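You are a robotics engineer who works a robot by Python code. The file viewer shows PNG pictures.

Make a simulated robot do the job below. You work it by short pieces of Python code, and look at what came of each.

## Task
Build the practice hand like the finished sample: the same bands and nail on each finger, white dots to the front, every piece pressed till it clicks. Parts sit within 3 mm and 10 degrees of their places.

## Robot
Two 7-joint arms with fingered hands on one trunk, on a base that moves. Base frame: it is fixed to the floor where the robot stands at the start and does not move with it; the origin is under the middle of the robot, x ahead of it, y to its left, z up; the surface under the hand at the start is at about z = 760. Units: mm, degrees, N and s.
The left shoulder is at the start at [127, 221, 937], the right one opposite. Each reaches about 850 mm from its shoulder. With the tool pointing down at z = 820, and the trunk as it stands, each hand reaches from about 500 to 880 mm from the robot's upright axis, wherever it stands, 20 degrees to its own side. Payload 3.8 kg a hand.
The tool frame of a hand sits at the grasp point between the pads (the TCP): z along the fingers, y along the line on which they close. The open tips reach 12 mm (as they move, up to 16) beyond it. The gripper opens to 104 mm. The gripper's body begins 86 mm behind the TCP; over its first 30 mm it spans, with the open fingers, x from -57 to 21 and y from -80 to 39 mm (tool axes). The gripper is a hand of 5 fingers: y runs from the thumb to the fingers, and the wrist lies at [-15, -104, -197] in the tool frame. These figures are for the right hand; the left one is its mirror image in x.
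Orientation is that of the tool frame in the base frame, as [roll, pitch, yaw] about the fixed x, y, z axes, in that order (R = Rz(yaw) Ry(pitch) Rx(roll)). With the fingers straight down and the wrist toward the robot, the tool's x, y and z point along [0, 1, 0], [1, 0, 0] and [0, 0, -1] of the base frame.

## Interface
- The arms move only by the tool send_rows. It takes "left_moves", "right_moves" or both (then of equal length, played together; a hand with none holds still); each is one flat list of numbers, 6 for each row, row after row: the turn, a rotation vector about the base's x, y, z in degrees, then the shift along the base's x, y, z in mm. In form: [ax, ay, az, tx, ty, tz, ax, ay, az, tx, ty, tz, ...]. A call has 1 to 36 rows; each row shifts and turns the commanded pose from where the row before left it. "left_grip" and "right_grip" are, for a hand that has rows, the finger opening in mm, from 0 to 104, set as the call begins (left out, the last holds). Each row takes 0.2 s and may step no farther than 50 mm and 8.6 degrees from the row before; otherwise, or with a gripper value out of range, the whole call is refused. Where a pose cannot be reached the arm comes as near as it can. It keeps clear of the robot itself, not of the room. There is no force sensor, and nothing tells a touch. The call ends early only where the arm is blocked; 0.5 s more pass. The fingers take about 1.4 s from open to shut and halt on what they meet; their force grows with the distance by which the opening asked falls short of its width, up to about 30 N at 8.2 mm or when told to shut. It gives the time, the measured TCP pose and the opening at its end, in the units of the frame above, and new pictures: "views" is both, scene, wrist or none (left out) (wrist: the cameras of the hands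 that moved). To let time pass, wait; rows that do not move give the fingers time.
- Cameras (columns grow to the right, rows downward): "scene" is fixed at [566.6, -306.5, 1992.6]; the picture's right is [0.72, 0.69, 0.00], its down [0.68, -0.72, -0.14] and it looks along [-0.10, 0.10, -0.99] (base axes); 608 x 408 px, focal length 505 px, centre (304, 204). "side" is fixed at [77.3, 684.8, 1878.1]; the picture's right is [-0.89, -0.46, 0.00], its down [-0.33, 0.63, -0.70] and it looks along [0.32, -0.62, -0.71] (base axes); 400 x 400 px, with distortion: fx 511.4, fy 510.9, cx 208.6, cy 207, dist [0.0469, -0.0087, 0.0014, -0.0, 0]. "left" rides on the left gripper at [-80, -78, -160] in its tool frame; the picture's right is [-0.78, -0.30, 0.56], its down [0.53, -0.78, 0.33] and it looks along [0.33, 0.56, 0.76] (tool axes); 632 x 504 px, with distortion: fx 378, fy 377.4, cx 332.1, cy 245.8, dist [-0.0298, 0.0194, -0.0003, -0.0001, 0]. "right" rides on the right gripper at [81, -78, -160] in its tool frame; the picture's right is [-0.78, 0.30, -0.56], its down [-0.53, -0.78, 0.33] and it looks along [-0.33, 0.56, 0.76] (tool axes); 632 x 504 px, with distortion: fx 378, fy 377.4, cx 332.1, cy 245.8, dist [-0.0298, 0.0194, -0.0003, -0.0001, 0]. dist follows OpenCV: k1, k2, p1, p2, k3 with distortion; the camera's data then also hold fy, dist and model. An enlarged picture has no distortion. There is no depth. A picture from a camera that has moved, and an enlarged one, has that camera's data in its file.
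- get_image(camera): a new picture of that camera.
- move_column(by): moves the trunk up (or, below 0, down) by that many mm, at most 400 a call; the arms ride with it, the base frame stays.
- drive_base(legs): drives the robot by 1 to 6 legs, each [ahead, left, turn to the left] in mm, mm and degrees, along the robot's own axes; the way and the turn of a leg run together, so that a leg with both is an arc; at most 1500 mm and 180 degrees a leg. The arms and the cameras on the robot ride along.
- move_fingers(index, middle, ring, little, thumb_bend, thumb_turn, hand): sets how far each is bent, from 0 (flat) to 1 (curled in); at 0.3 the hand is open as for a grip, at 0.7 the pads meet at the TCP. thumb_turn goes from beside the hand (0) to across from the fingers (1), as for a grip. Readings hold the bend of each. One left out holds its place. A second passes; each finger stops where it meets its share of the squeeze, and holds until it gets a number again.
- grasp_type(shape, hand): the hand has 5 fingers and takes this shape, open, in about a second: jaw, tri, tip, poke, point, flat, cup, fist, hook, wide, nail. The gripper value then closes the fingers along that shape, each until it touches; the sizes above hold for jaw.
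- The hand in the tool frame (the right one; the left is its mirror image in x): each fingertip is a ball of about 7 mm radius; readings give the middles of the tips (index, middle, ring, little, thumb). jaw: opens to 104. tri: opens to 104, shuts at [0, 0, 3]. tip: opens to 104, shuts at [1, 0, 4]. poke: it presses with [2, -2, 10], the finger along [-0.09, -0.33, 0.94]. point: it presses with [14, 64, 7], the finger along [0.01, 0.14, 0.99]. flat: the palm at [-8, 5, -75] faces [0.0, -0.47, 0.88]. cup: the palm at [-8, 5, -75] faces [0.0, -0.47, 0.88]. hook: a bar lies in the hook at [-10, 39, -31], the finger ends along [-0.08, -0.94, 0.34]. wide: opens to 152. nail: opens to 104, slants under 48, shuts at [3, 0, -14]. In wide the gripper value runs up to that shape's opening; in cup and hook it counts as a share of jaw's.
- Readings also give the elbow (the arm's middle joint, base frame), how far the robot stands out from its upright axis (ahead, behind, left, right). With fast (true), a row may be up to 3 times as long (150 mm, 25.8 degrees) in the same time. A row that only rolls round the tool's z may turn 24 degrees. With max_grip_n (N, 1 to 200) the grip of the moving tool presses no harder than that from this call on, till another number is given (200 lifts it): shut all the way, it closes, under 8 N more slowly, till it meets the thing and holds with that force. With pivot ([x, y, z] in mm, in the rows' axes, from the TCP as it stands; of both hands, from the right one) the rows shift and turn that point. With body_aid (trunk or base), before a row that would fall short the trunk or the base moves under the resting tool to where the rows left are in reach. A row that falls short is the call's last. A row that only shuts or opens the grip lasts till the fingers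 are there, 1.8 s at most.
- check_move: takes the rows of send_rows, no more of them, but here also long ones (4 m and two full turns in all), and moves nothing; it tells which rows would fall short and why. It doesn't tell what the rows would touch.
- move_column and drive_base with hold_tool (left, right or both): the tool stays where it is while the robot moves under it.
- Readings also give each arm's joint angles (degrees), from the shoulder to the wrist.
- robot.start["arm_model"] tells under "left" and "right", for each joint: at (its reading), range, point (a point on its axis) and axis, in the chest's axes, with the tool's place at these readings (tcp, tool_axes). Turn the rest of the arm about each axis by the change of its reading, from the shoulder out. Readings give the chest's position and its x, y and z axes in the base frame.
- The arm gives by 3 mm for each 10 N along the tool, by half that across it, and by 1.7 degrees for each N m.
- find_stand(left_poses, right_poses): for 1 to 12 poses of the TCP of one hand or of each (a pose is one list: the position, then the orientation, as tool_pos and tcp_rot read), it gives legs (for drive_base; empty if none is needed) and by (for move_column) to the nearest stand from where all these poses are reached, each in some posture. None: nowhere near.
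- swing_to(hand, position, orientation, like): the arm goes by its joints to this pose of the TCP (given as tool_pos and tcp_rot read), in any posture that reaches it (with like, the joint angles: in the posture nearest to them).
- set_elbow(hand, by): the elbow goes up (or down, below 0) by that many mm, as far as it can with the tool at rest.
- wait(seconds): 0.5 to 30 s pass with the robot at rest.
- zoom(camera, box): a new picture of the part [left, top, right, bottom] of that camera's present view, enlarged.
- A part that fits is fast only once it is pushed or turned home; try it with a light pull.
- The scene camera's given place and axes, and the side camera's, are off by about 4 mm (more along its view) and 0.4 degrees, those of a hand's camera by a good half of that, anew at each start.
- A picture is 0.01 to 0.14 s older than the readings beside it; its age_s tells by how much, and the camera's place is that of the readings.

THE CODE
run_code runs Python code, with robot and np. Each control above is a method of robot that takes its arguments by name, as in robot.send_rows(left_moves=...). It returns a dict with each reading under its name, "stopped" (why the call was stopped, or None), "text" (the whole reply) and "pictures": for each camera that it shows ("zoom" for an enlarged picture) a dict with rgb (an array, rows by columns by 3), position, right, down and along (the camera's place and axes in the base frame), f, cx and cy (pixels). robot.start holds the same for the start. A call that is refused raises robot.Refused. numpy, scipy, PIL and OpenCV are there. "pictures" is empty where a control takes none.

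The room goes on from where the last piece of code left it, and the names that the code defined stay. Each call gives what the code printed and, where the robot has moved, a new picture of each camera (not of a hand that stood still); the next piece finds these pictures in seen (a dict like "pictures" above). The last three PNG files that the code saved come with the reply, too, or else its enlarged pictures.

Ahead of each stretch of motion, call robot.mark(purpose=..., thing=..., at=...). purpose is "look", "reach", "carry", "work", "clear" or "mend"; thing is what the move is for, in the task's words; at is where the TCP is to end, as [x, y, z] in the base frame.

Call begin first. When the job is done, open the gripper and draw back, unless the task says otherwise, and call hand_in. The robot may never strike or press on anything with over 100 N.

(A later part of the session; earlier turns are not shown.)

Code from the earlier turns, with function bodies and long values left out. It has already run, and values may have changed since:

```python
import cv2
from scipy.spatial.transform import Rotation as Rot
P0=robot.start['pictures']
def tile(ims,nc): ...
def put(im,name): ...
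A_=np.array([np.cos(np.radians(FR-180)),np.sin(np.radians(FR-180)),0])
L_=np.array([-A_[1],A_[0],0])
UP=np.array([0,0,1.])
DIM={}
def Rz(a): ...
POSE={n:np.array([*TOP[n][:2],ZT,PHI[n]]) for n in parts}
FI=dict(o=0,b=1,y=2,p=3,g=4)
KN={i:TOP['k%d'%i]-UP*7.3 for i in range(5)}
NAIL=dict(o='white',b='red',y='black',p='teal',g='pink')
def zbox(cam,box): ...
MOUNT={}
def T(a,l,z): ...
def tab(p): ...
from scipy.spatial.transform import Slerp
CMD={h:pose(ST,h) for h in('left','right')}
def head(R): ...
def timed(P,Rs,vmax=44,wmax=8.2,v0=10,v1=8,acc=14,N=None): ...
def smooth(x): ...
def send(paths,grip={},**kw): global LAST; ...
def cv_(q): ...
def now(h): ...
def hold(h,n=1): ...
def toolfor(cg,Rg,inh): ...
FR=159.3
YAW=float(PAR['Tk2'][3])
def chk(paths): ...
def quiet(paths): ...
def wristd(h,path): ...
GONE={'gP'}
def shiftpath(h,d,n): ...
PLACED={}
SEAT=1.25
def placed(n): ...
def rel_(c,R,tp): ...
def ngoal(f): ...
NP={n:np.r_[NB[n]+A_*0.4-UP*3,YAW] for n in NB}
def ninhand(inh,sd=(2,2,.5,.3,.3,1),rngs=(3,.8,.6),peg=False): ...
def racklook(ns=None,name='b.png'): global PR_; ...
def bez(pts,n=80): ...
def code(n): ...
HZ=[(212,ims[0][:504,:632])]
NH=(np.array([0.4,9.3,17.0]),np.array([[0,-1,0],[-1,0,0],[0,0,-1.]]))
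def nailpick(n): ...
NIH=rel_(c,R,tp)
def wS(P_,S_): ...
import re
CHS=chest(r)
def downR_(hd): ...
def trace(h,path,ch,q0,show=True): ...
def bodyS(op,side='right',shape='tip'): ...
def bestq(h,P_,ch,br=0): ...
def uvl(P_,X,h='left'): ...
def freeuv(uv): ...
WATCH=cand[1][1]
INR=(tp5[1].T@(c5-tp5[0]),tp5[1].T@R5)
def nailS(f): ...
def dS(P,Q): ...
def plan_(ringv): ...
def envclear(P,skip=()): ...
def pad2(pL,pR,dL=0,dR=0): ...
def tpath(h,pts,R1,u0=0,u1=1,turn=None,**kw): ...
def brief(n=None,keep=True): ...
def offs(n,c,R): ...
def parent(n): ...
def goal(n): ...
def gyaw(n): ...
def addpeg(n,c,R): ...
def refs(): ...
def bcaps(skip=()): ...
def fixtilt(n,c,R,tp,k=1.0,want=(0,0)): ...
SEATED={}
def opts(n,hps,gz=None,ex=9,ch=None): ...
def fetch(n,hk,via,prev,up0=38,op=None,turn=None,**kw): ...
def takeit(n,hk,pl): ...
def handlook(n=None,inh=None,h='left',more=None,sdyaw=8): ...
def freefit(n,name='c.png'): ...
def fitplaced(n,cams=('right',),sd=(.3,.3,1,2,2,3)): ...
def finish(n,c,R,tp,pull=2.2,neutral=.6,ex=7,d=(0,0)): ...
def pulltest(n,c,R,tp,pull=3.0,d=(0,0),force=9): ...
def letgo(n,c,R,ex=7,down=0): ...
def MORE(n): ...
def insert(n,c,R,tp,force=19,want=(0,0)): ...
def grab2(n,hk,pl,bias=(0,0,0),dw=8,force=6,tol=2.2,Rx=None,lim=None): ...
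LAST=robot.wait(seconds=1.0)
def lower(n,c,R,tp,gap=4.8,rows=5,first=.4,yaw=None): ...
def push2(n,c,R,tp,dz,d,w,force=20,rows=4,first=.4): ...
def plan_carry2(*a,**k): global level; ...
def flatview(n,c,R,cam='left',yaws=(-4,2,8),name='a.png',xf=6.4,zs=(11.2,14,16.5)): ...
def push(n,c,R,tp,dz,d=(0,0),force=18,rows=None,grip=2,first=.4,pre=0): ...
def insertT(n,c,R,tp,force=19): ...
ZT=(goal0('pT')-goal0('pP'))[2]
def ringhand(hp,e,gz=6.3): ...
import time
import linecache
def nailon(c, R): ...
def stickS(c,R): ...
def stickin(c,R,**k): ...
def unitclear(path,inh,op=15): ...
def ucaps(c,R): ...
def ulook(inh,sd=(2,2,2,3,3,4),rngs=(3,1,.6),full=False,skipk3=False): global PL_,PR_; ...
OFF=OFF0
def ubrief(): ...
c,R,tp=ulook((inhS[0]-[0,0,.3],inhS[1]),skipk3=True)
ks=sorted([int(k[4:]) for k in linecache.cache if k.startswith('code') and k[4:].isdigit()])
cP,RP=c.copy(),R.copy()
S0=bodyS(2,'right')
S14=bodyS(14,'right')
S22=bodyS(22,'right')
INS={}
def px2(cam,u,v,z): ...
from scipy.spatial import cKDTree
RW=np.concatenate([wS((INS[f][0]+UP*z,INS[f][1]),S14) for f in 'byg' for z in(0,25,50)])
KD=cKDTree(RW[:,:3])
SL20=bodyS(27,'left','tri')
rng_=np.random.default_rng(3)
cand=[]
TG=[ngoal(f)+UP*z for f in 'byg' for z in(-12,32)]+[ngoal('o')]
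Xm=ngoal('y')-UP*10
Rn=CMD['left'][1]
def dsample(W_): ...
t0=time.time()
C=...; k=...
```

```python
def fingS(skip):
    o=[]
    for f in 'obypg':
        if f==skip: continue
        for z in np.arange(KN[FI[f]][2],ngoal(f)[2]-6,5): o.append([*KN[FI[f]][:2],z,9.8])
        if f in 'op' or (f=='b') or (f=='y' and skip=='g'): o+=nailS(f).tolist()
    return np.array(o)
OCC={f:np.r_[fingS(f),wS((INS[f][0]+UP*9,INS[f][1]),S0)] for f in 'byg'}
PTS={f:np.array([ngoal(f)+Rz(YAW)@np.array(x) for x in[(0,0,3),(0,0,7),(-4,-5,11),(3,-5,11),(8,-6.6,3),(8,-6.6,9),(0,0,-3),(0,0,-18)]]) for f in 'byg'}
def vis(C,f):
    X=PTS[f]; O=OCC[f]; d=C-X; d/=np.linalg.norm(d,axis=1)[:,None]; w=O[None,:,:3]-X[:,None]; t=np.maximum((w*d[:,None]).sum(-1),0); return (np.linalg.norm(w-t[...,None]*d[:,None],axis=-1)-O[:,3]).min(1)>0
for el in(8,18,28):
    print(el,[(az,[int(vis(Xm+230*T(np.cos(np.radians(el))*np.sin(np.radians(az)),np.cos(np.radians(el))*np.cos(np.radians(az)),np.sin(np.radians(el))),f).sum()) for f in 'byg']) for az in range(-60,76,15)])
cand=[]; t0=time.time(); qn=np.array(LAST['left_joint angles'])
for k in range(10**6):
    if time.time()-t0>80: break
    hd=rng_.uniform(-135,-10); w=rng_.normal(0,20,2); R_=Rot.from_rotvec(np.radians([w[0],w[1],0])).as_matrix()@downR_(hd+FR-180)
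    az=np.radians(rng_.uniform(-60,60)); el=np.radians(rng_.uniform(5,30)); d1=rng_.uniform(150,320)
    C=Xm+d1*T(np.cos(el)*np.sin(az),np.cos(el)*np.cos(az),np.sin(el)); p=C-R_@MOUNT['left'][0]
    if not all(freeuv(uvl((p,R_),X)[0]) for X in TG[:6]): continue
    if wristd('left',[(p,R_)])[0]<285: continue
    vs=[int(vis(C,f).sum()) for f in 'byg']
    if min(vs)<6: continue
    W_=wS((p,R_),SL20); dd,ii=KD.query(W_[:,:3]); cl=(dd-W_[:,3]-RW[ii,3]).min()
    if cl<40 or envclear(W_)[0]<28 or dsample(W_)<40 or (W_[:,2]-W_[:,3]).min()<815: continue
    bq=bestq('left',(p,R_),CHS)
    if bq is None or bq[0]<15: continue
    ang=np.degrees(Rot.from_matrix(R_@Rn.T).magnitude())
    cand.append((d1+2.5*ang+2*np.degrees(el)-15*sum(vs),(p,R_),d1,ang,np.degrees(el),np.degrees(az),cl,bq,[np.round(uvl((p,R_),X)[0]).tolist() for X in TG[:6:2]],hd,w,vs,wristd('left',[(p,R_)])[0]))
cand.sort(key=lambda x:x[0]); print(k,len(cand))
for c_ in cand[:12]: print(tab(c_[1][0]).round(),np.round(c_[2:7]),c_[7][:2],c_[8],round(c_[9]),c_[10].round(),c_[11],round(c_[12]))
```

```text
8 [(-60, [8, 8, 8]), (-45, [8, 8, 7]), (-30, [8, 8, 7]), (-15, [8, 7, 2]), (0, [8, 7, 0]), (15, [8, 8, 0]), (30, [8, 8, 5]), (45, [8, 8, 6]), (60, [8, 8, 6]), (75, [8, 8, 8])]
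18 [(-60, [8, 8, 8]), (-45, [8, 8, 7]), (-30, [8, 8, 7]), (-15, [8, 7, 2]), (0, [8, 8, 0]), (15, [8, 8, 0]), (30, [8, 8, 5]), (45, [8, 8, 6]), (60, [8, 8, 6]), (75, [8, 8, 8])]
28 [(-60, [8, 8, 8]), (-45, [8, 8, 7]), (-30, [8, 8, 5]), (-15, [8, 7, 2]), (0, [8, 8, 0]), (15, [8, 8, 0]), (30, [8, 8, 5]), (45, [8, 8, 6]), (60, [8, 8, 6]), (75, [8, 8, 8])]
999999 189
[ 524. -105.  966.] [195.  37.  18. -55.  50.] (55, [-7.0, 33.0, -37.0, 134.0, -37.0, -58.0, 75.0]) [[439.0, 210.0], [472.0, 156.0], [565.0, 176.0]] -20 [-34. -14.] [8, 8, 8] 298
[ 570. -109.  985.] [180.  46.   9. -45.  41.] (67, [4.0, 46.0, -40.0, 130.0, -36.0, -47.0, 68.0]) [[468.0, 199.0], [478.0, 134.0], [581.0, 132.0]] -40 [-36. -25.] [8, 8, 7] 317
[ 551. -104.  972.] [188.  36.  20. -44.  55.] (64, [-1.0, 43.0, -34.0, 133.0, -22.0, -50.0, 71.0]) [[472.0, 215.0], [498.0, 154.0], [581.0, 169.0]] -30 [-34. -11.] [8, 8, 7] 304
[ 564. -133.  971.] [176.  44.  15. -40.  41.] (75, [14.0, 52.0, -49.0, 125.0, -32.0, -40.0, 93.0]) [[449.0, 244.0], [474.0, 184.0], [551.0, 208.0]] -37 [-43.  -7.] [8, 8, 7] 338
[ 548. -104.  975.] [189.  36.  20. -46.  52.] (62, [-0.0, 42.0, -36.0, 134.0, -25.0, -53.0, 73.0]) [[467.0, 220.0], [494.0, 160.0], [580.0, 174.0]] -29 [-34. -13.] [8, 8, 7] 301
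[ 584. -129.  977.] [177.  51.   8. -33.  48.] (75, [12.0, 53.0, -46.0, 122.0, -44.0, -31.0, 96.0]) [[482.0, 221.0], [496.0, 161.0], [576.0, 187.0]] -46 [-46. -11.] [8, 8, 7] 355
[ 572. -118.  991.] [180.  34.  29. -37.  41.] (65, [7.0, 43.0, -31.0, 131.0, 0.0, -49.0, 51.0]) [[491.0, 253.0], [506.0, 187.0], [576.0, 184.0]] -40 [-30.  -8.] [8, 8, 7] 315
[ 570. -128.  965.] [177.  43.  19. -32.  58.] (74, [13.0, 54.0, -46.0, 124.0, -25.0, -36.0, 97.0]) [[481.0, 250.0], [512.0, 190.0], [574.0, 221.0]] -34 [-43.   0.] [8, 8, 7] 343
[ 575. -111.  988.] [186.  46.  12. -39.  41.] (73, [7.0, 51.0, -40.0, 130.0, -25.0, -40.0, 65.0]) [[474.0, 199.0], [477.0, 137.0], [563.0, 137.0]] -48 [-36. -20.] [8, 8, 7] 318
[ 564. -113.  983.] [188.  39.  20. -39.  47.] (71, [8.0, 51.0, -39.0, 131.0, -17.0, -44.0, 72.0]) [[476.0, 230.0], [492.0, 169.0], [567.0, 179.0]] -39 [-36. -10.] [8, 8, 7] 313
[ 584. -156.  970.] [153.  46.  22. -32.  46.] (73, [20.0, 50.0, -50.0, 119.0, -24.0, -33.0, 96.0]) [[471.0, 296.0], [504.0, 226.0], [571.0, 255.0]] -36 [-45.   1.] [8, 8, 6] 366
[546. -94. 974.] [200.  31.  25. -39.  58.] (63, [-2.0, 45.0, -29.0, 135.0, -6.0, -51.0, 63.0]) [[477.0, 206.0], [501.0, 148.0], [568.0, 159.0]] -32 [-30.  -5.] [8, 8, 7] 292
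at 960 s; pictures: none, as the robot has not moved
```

```python
def leftway(W2,up0=47,ctl=None,u0=.25,u1=.95):
    s=CMD['left']; a=s[0]+UP*up0; ctl=ctl or [a+UP*22,a+T(15,60,22),W2[0]+T(0,15,55)]
    X=np.r_[np.linspace(s[0],a,20)[:-1],bez([a]+ctl+[W2[0]])]; d=np.r_[0,np.cumsum(np.linalg.norm(np.diff(X,axis=0),axis=1))]; u=np.clip((d/d[-1]-u0)/(u1-u0),0,1); u=.6*u+.4*smooth(u)
    return timed(X,Slerp([0,1],Rot.from_matrix([s[1],W2[1]]))(u).as_matrix(),vmax=30,wmax=7,v0=6,v1=7,acc=7)
for i in(2,3,7,9,11):
    W2=cand[i][1]; pL=leftway(W2); tr=trace('left',pL,CHS,LAST['left_joint angles'])
    print(i,tab(W2[0]).round(),len(pL),[round(envclear(wS((x[0]+OFF,x[1]),SL20))[0]) for x in pL],wristd('left',pL).min().round(),tr[-1],quiet(dict(left=pL)).split('\n')[0][:200])
```

```text
2 [ 551. -104.  972.] 11 [3, 3, 11, 24, 30, 31, 41, 50, 54, 49, 44] 281.0 ([83.0, 57.0, -122.0, 133.0, -21.0, -69.0, 123.0], [579.0, 121.0, 1219.0]) every row is in reach
3 [ 564. -133.  971.] 12 [3, 3, 9, 23, 23, 25, 24, 30, 37, 40, 40, 35] 298.0 ([72.0, 58.0, -111.0, 125.0, -35.0, -57.0, 126.0], [572.0, 132.0, 1190.0]) every row is in reach
7 [ 570. -128.  965.] 12 [3, 3, 9, 23, 23, 25, 26, 33, 41, 46, 44, 38] 303.0 ([73.0, 60.0, -112.0, 124.0, -33.0, -51.0, 135.0], [572.0, 142.0, 1197.0]) every row is in reach
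9 [ 564. -113.  983.] 12 [3, 3, 7, 24, 26, 32, 36, 45, 53, 55, 55, 53] 288.0 ([87.0, 60.0, -123.0, 131.0, -24.0, -58.0, 119.0], [579.0, 133.0, 1230.0]) every row is in reach
11 [546. -94. 974.] 11 [3, 3, 10, 24, 29, 36, 45, 52, 57, 57, 51] 275.0 ([82.0, 64.0, -116.0, 135.0, -13.0, -59.0, 116.0], [575.0, 154.0, 1221.0]) every row is in reach
at 960 s; pictures: scene, side
```

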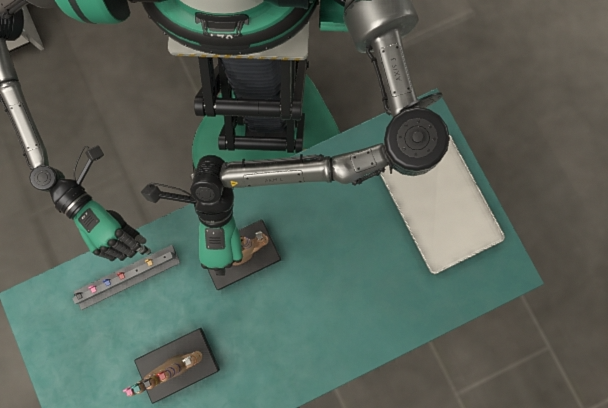

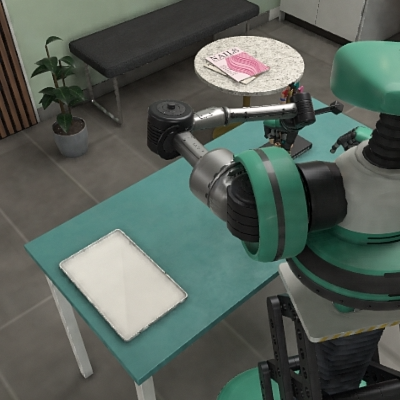

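```python
WATCH2=cand[7][1]
OFFR=T(-1.0,-.7,.5)
def rackS(skip=()): return np.array([[*(NP[n][:3]+Rz(NP[n][3])@np.array(x)),r] for n in NP if n not in GONE and n not in skip for x,r in [([8.3,y,z],2) for y in(-4.6,0,4.6) for z in(-8,0,8,14.2)]+[([x,y,2],2.5) for x in(-2,3) for y in(-3,3)]])
def rclear(path,S_,skip=(),skipn=()):
    pp=[CMD['right']]+list(path); o=[]; WL=wS(WATCH2,SL20); RK=rackS(skipn)
    for a,b_ in zip(pp[:-1],pp[1:]):
        v=[]
        for t in(.33,.67,1):
            W_=wS((a[0]+(b_[0]-a[0])*t+OFFR,b_[1] if t>.5 else a[1]),S_); v+=[envclear(W_,skip),(dS(W_,RK),'rack'),(dS(W_,WL),'left'),(dsample(W_),'sample')]
        m=min(v); o.append('%.0f%s'%m)
    print(o); return min(float(re.match(r'-?\d+',x).group()) for x in o)
import re
pk=nailpick('red'); hov=(pk[0]+UP*24-OFFR,pk[1])
pR=tpath('right',[T(425,-420,935),hov[0]+UP*55,hov[0]+UP*25,hov[0]],hov[1],0,.8,vmax=32,wmax=7,v0=7,v1=7,acc=8)
pL=leftway(WATCH2,up0=48); print(len(pL),len(pR)); rclear(pR,S22)
both=pad2(pL,pR); ok=chk(both); print(trace('right',pR,CHS,LAST['right_joint angles'])[-1])
if ok:
    robot.mark(purpose='clear',thing='purple finger',at=[float(x) for x in WATCH2[0]])
    send(dict(left=hold('left')),dict(left=27)); print(LAST['left_fingertips'])
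    robot.mark(purpose='reach',thing='red nail',at=[float(x) for x in pk[0]])
    send(both,dict(right=24),max_grip_n=5)
    tp=racklook()
    p,Rt=now('right'); n0=(Rt.T@(NP['red'][:3]-p),Rt.T@Rz(NP['red'][3])); n1,im1=ninhand(n0,sd=(2,2,1,.3,.3,1)); put(im1,'a.png')
```

```text
12 11
['99rim', '99rim', '99rim', '99rim', '95rack', '87rack', '73rack', '57rack', '40rack', '27rack', '19rack']
([28.0, 53.0, -41.0, 89.0, 60.0, -44.0, -6.0], [-143.0, -412.0, 1099.0])
left t 961.5 tab [ 512.73 -221.89  996.8 ] head -25.8 err [-1.2  -0.65  0.2 ] rot [ 0.12  0.15 -0.15] open 28.9 q [ 90.  25. -98. 109.  47. -82.  92.] chest z 1260.7
[[-7.8, 19.0, 3.7], [8.7, 21.1, 4.6], [25.0, -6.8, -56.1], [36.9, -7.0, -62.8], [-0.4, -22.1, 3.2]]
left t 964.5 tab [ 568.33 -127.43  965.3 ] head -25.0 err [-1.99  0.64  0.02] rot [-0.07 -0.07 -0.18] open 28.9 q [  66.   62. -104.  125.  -32.  -49.  130.] chest z 1260.8
right t 964.5 tab [ 434.17 -477.67  833.1 ] head -1.2 err [-0.64  0.17 -1.66] rot [ 0.1  -0.   -0.03] open 20.5 q [ 42.  59. -61.  90.  66. -37.   0.] chest z 1260.8
Vright[ 194.6 -497.3  993.9] [ 0.43 -0.23 -0.61  0.01  0.04 -0.  ] true-cmd [-1.18 -0.94  0.68]
nail in hand: origin [ 0.18 10.17 43.36] axis [-0.  0. -1.] plate pt [ 0.08  2.17 31.62] change [-0.51  0.45 -2.46 -0.05 -0.23  0.21] tips [[0.4, 19.0, 3.8], [0.1, -20.4, 3.6]]
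at 965 s; pictures: scene, right, left, side, b.png, a.png
```

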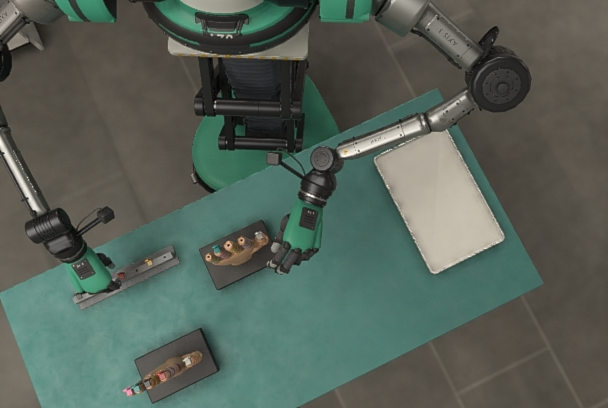

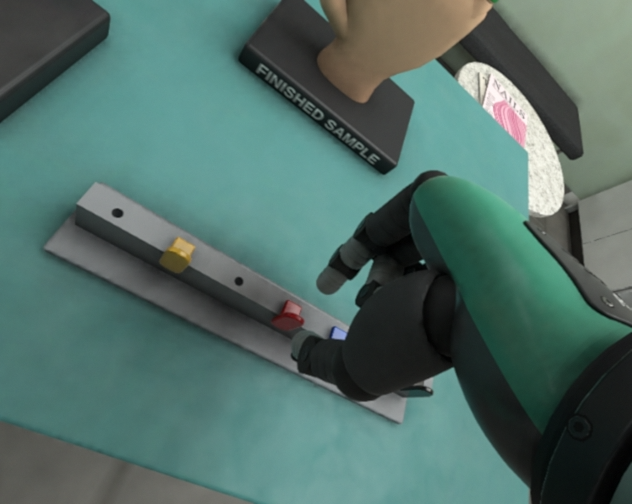

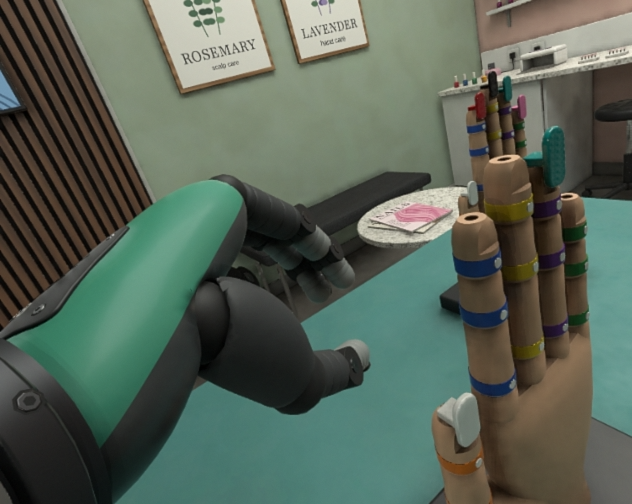

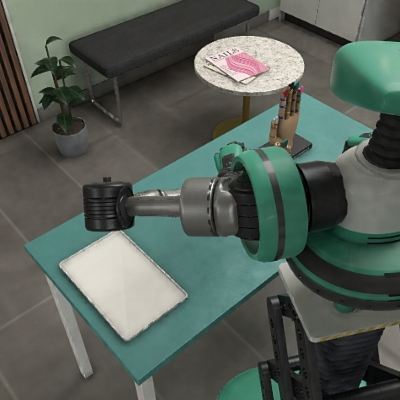

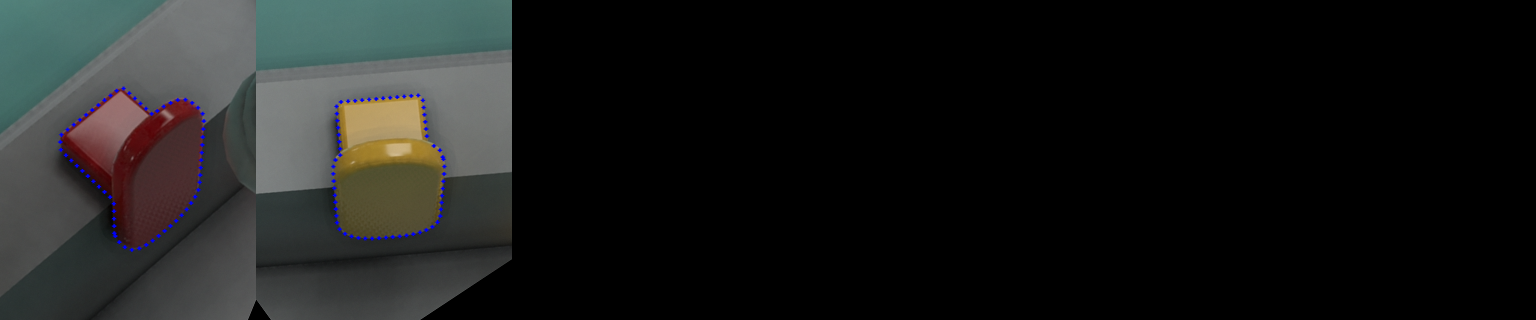

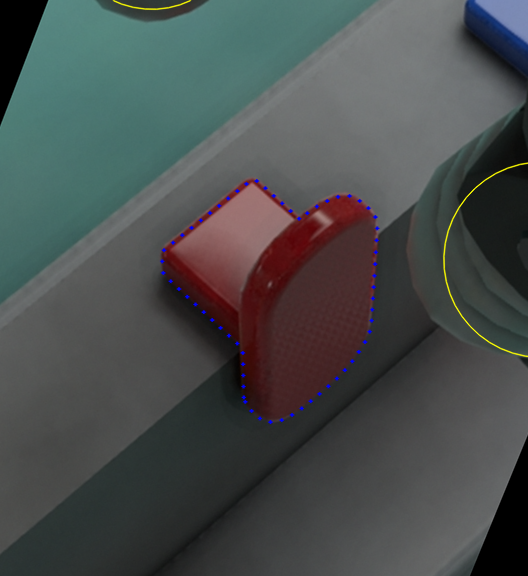

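```python
n0=rel_(NP['red'][:3],Rz(NP['red'][3]),tp); print(n0[0]); n1,im1=ninhand(n0,sd=(2,2,.15,.3,.3,1))
def ndown(n1,org=(0.4,9.3,17.5),op=22):
    Rt=now('right')[1]; dl=Rt@(n1[0]-np.array(org)); s=CMD['right']; t=np.linspace(0,1,80); u=smooth(t/.35)
    path=timed(np.c_[s[0][:2]+u[:,None]*dl[:2],s[0][2]+t*dl[2]],np.repeat(s[1][None],80,0),v0=8,v1=4,acc=6); print(tab(dl),len(path))
    send({'right':path},{'right':op} if op else {})
    return ninhand((np.array(org),n1[1]),sd=(2,2,.3,.3,.3,1))
n2,im2=ndown(n1,op=None); put(im2,'a.png')
tp=racklook(name='b.png'); print(rel_(NP['red'][:3],Rz(NP['red'][3]),tp)[0], rel_(NP['red'][:3],Rz(NP['red'][3]),now('right'))[0])
```

```text
[ 0.76  9.6  41.77]
nail in hand: origin [ 0.73  9.59 41.85] axis [ 0.  0. -1.] plate pt [ 0.69  1.55 30.14] change [ 0.02  0.03 -0.08  0.09 -0.03 -0.06] tips [[0.4, 19.0, 3.8], [0.1, -20.4, 3.6]]
[  0.3    0.34 -24.35] 3
right t 965.6 tab [ 432.5  -476.91  810.3 ] head -1.2 err [-2.61  0.58 -0.11] rot [ 0.1   0.1  -0.03] open 20.5 q [ 40.  57. -62.  86.  65. -34.  -1.] chest z 1260.8
nail in hand: origin [-0.07 10.07 17.85] axis [ 0.01 -0.   -1.  ] plate pt [-0.03  2.    6.16] change [-0.77  0.48 -0.35  0.19  0.17 -0.34] tips [[0.4, 19.0, 3.8], [0.1, -20.4, 3.6]]
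Vright[ 194.6 -496.7  970.1] [ 0.24 -0.4  -0.63  0.02  0.02 -0.  ] true-cmd [-1.9  -0.41  1.02]
[-0.12 10.12 17.99] [ 0.1  10.24 17.2 ]
at 966 s; pictures: scene, right, side, a.png, b.png
```

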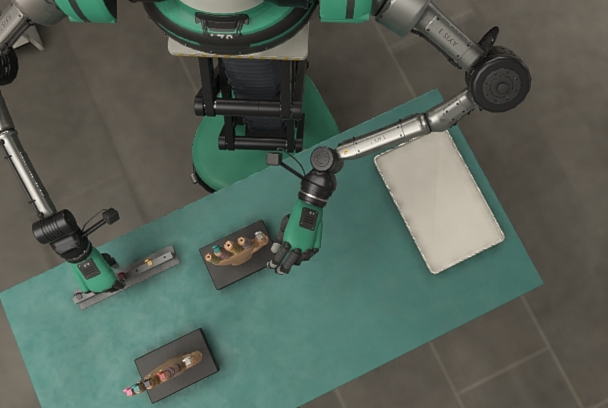

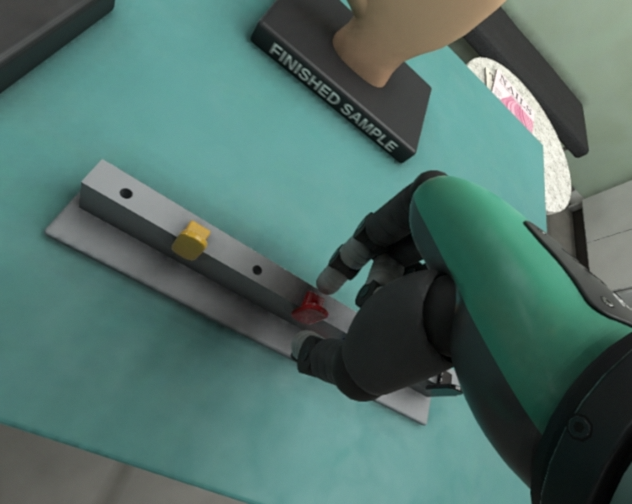

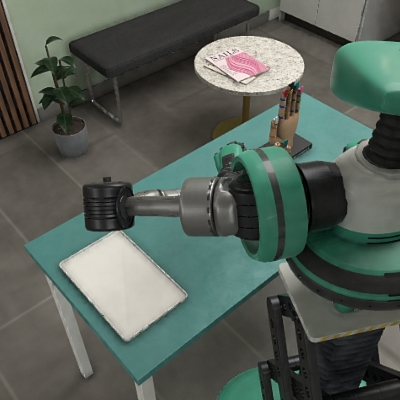

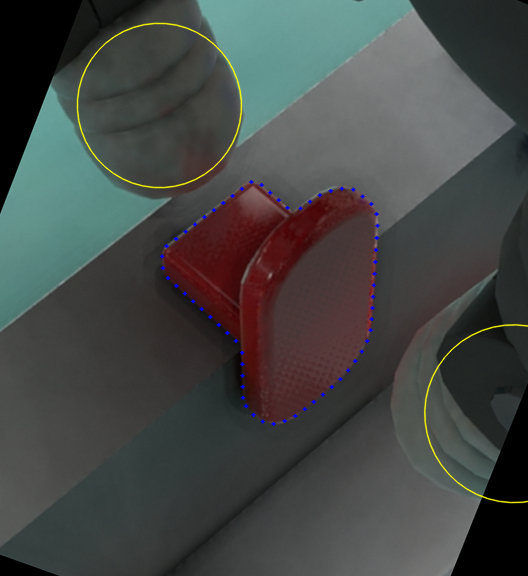

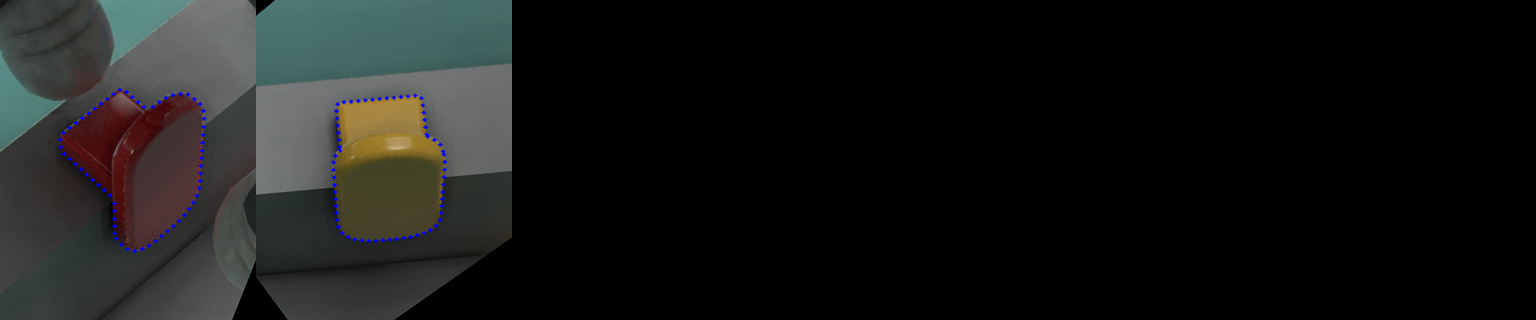

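```python
def npinch(n2,org=(0.3,9.3,17.2)):
    dl=now('right')[1]@(n2[0]-np.array(org)); print('trim',tab(dl))
    if np.linalg.norm(dl)>.5: send({'right':shiftpath('right',dl,1)})
    send({'right':hold('right',6)},{'right':0},max_grip_n=5)
    n3,im3=ninhand((np.array(org),n2[1]),sd=(2,2,.7,4,4,4)); print(LAST['right_bend']); return n3,im3
n3,im3=npinch(n2); qh=zbox('right',[285,272,345,320]); put(tile([im3,np.clip(qh['rgb']*1.8,0,255).astype(np.uint8)],2),'a.png')
```

```text
trim [ 0.76 -0.39 -0.65]
right t 966.3 tab [ 435.26 -478.    810.3 ] head -1.2 err [-0.61 -0.12  0.54] rot [ 0.1  -0.   -0.03] open 20.5 q [ 40.  57. -62.  86.  65. -34.  -1.] chest z 1260.8
right t 968.4 tab [ 435.53 -478.44  809.4 ] head -1.2 err [-0.34 -0.55 -0.36] rot [-0.   -0.1  -0.03] open 0.1 q [ 40.  57. -62.  86.  65. -34.  -1.] chest z 1260.8
nail in hand: origin [ 0.72  7.71 17.15] axis [ 0.01 -0.01 -1.  ] plate pt [ 0.85 -0.46  5.53] change [ 1.59 -0.42  0.06  0.46  0.47  0.01] tips [[1.3, 8.1, 4.5], [-0.8, -9.3, 2.5]]
[0.65, 0.99, 1.0, 1.0, 0.69, 1.0]
at 968 s; pictures: scene, right, side, a.png
```

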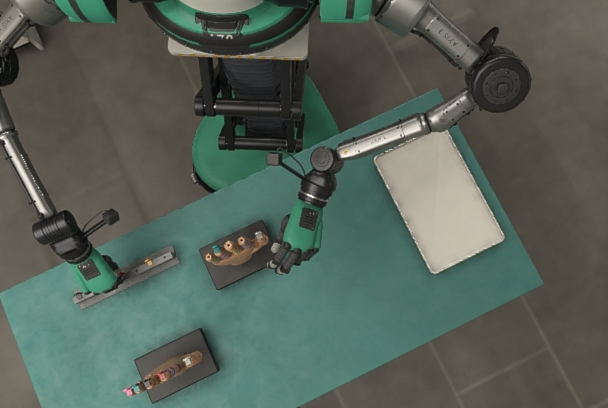

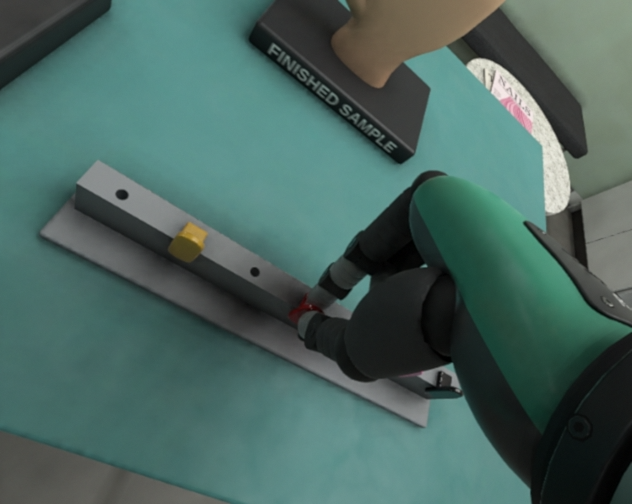

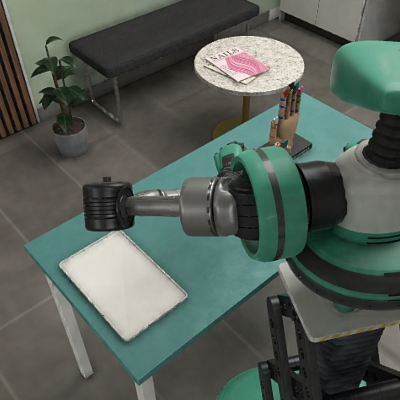

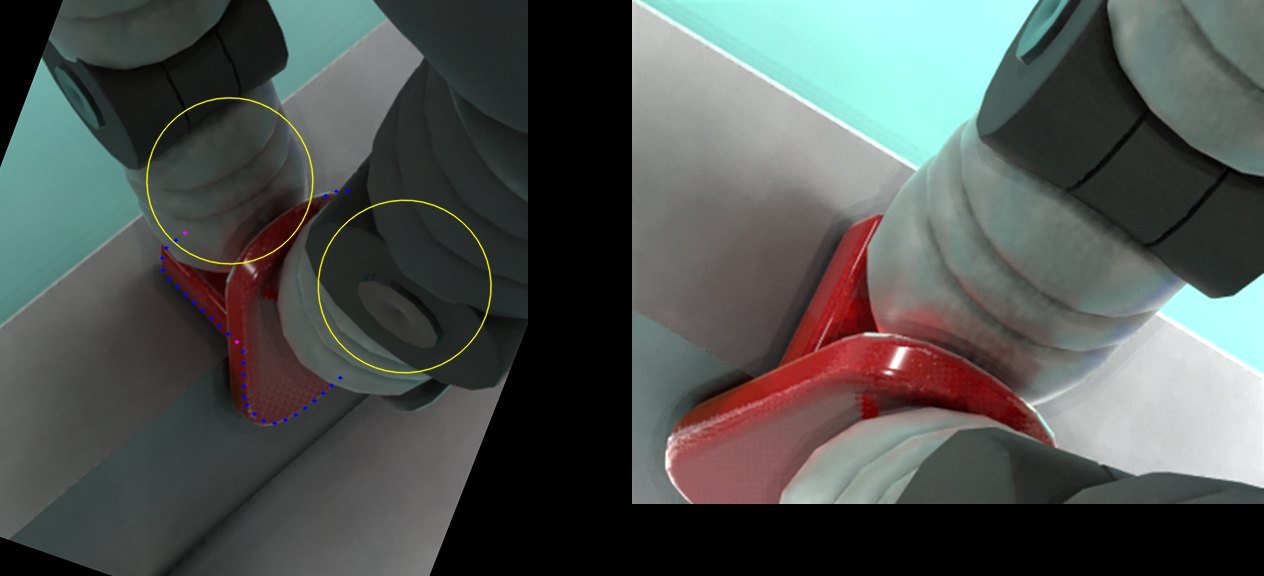

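```python
robot.mark(purpose='carry',thing='red nail to the index finger',at=[float(x) for x in INS['b'][0]])
s=CMD['right']; send({'right':[(s[0]+UP*z+T(a_,0,0),s[1]) for z,a_ in((1.5,-.3),(4,-.5),(7.5,-.6),(12,-.6),(18,-.6),(23,-.6))]}); GONE.add('red')
n5,im5=ninhand((n3[0]+[0,.5,0],n3[1]),sd=(2,2,.7,5,5,5),peg=True); qh=zbox('right',[285,272,345,320]); put(tile([im5,np.clip(qh['rgb']*1.8,0,255).astype(np.uint8)],2),'a.png'); print(LAST['right_bend']); print(NIH,INR)
```

```text
right t 970.1 tab [ 434.79 -478.18  833.  ] head -1.2 err [-0.48 -0.3   0.24] rot [ 0.1  -0.   -0.03] open 0.1 q [ 41.  59. -60.  89.  65. -37.   0.] chest z 1260.8
nail in hand: origin [ 1.68  6.31 17.31] axis [ 0.05  0.14 -0.99] plate pt [1.96 0.04 4.57] change [ 1.9  -0.97 -0.13  1.94 -8.89  2.05] tips [[1.3, 6.3, 4.3], [-0.2, -7.9, 2.2]]
[0.68, 1.0, 1.0, 1.0, 0.69, 1.0]
(array([ 1.55, 11.57, 16.24]), array([[-0.05, -1.  ,  0.  ],
       [-1.  ,  0.05,  0.06],
       [-0.06,  0.  , -1.  ]])) (array([-3.63,  6.62, 17.55]), array([[-0.07, -0.87,  0.49],
       [-0.99,  0.11,  0.07],
       [-0.12, -0.48, -0.87]]))
at 970 s; pictures: scene, right, side, a.png
```

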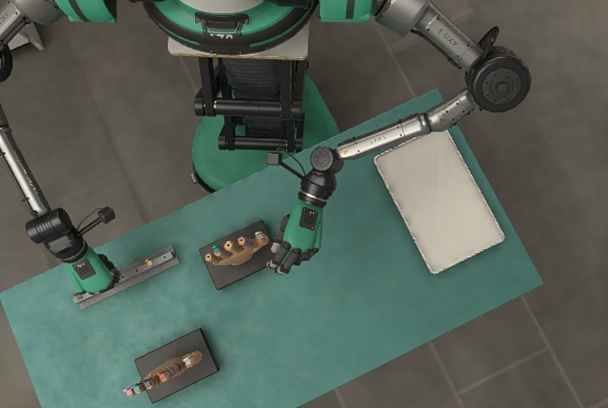

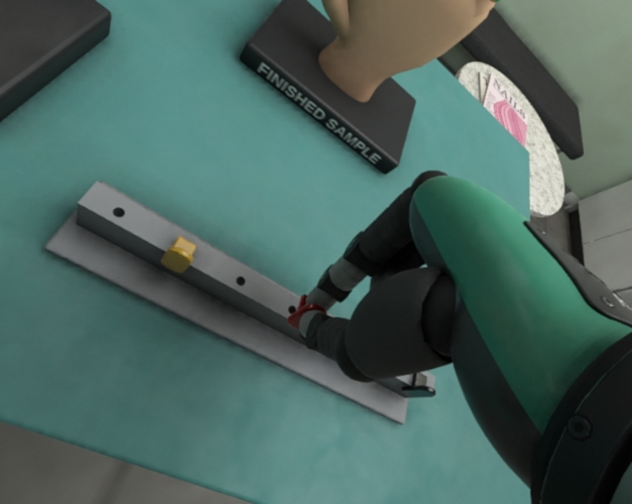

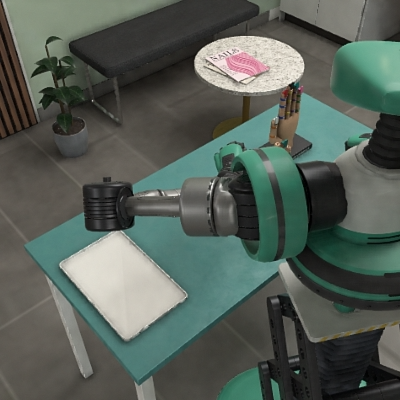

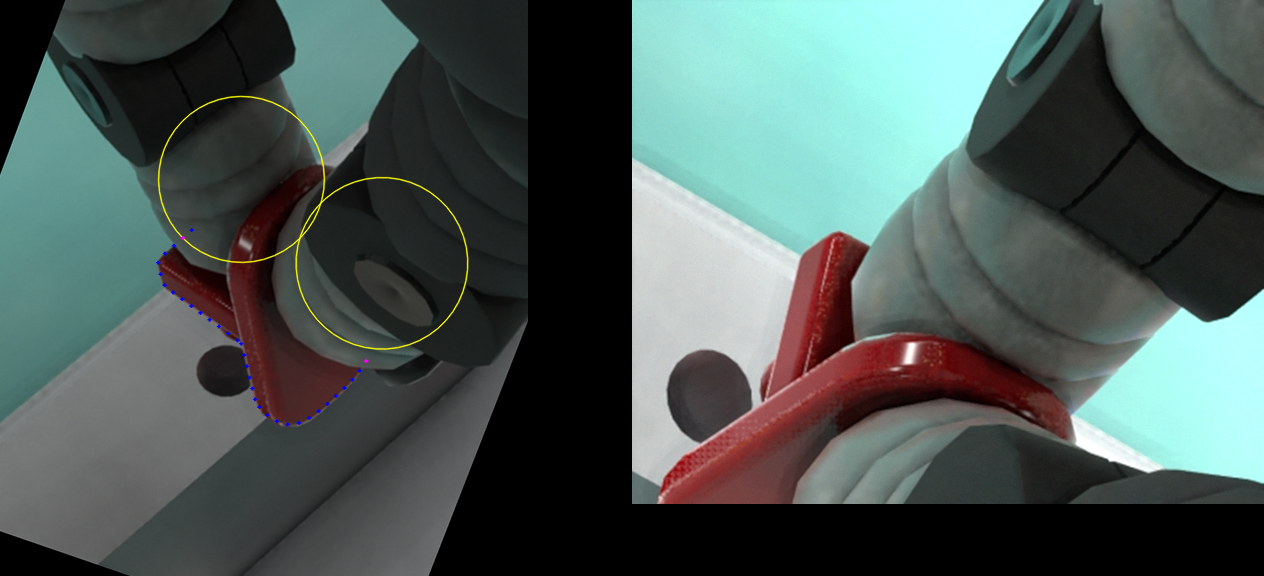

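```python
LAST=robot.wait(seconds=0.8)
n6,im6=ninhand(n5,sd=(2,2,.7,5,5,5),peg=True,rngs=(1.5,.8,.6)); qh2=zbox('right',[285,272,345,320]); put(np.clip(tile([qh['rgb'],qh2['rgb']],2)*1.8,0,255).astype(np.uint8),'a.png')
def heldS(inh): return np.r_[S0,[[*(inh[0]+inh[1]@np.array(x)),r] for x,r in [([8.3,y,z],1.8) for y in(-4.8,0,4.8) for z in(-8.4,-2,5,14)]+[([0,0,z],2.5) for z in(-5,-1)]+[([x,y,2],2.3) for x in(-2,3) for y in(-3,3)]]]
def tipyaw(f): return np.degrees(np.arctan2(*SEATED[f+'T'][1][[1,0],0]))
print([(f,round(tipyaw(f)-YAW,1),round(POSE[f+'T'][3]-YAW,1)) for f in 'byg'])
def plan_ncarry(f,inh,ctl,hz=15):
    hv=toolfor(ngoal(f)+UP*hz-A_*.7,Rz(tipyaw(f)),inh); hv=(hv[0]-OFFR,hv[1]); s=CMD['right']
    path=tpath('right',[s[0]+UP*40]+ctl+[hv[0]+UP*35,hv[0]+UP*12,hv[0]],hv[1],.05,.85,vmax=32,v0=6,v1=5,acc=6)
    print([tab(x[0]+x[1]@inh[0]).round().tolist() for x in path]); cl=rclear(path,heldS(inh)); print(trace('right',path,CHS,LAST['right_joint angles'])[-1]); return path,chk(dict(right=path))
path,ok=plan_ncarry('b',n6,[T(480,-400,950),T(460,-260,1095),T(490,-180,1090)])
```

```text
nail in hand: origin [ 1.98  6.3  17.19] axis [ 0.06  0.11 -0.99] plate pt [ 2.37 -0.36  4.65] change [ 0.02 -0.29  0.13  0.72  1.73  0.05] tips [[0.8, 4.9, 4.5], [-0.2, -8.8, 2.9]]
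[('b', np.float64(2.7), np.float64(2.3)), ('y', np.float64(0.9), np.float64(0.6)), ('g', np.float64(2.7), np.float64(3.1))]
[[442.0, -475.0, 825.0], [445.0, -469.0, 838.0], [449.0, -458.0, 855.0], [454.0, -442.0, 876.0], [459.0, -421.0, 899.0], [463.0, -399.0, 922.0], [468.0, -376.0, 944.0], [472.0, -352.0, 964.0], [476.0, -327.0, 984.0], [480.0, -302.0, 1003.0], [484.0, -275.0, 1020.0], [489.0, -248.0, 1035.0], [494.0, -223.0, 1045.0], [500.0, -201.0, 1051.0], [507.0, -183.0, 1049.0], [512.0, -172.0, 1039.0], [513.0, -170.0, 1029.0], [514.0, -170.0, 1022.0]]
['25rack', '30rack', '44rack', '56rack', '68rack', '88rack', '99rim', '98gT', '77gT', '56gT', '43gT', '23teal', '13teal', '13teal', '19yT', '14yT', '11yT', '5bT']
([63.0, 35.0, -68.0, 121.0, 39.0, -74.0, 52.0], [-7.0, -457.0, 1146.0])
at 971 s; pictures: scene, side, a.png
```

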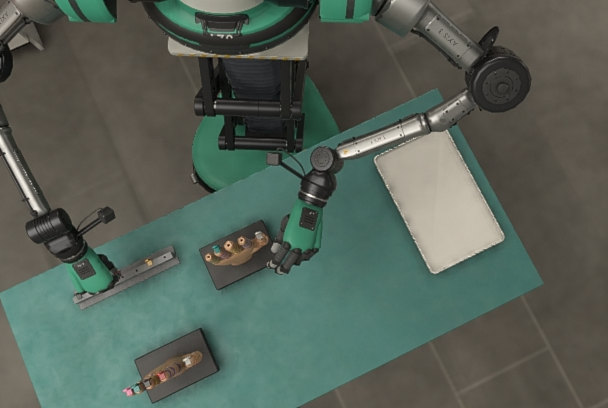

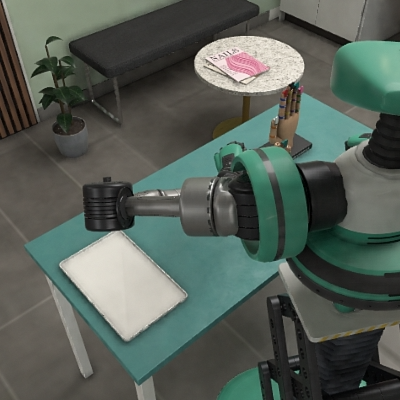

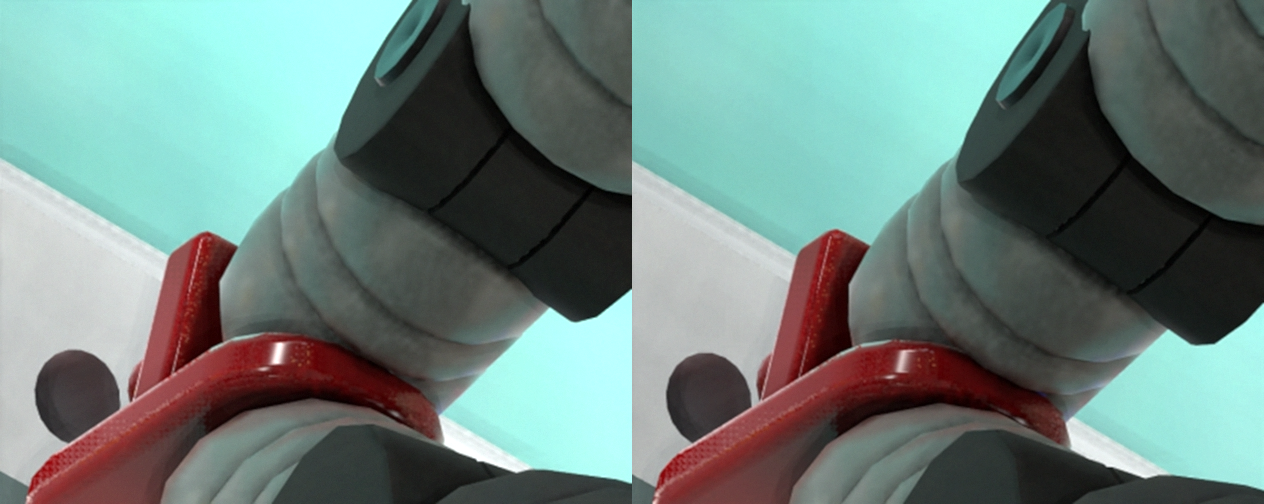

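```python
LAST=robot.wait(seconds=0.8)
n7,im7=ninhand(n6,sd=(2,2,.7,5,5,5),peg=True,rngs=(1.5,.8,.6)); qh3=zbox('right',[285,272,345,320]); print(LAST['right_bend'],[t for t,i in HZ])
ims=[i for t,i in HZ[:4]]+[np.clip(q['rgb']*1.8,0,255).astype(np.uint8) for q in(qh2,qh3)]
put(tile([cv2.resize(i,(474,378),interpolation=cv2.INTER_AREA) for i in ims],3),'a.png')
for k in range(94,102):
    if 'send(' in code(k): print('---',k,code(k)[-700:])
```

```text
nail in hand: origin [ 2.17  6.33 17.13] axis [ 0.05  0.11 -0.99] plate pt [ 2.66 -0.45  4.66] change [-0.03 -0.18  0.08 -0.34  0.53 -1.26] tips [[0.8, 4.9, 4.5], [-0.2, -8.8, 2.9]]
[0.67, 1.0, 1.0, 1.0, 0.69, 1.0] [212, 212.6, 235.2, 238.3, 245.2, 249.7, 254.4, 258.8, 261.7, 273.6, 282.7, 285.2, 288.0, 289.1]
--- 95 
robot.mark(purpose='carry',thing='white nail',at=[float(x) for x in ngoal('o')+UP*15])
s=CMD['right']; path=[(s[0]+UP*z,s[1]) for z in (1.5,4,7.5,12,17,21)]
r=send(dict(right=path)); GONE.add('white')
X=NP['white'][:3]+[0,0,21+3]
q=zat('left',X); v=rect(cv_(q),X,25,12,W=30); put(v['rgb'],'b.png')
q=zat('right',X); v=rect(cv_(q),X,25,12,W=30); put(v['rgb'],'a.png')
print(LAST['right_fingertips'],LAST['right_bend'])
at 972 s; pictures: scene, side, a.png
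```

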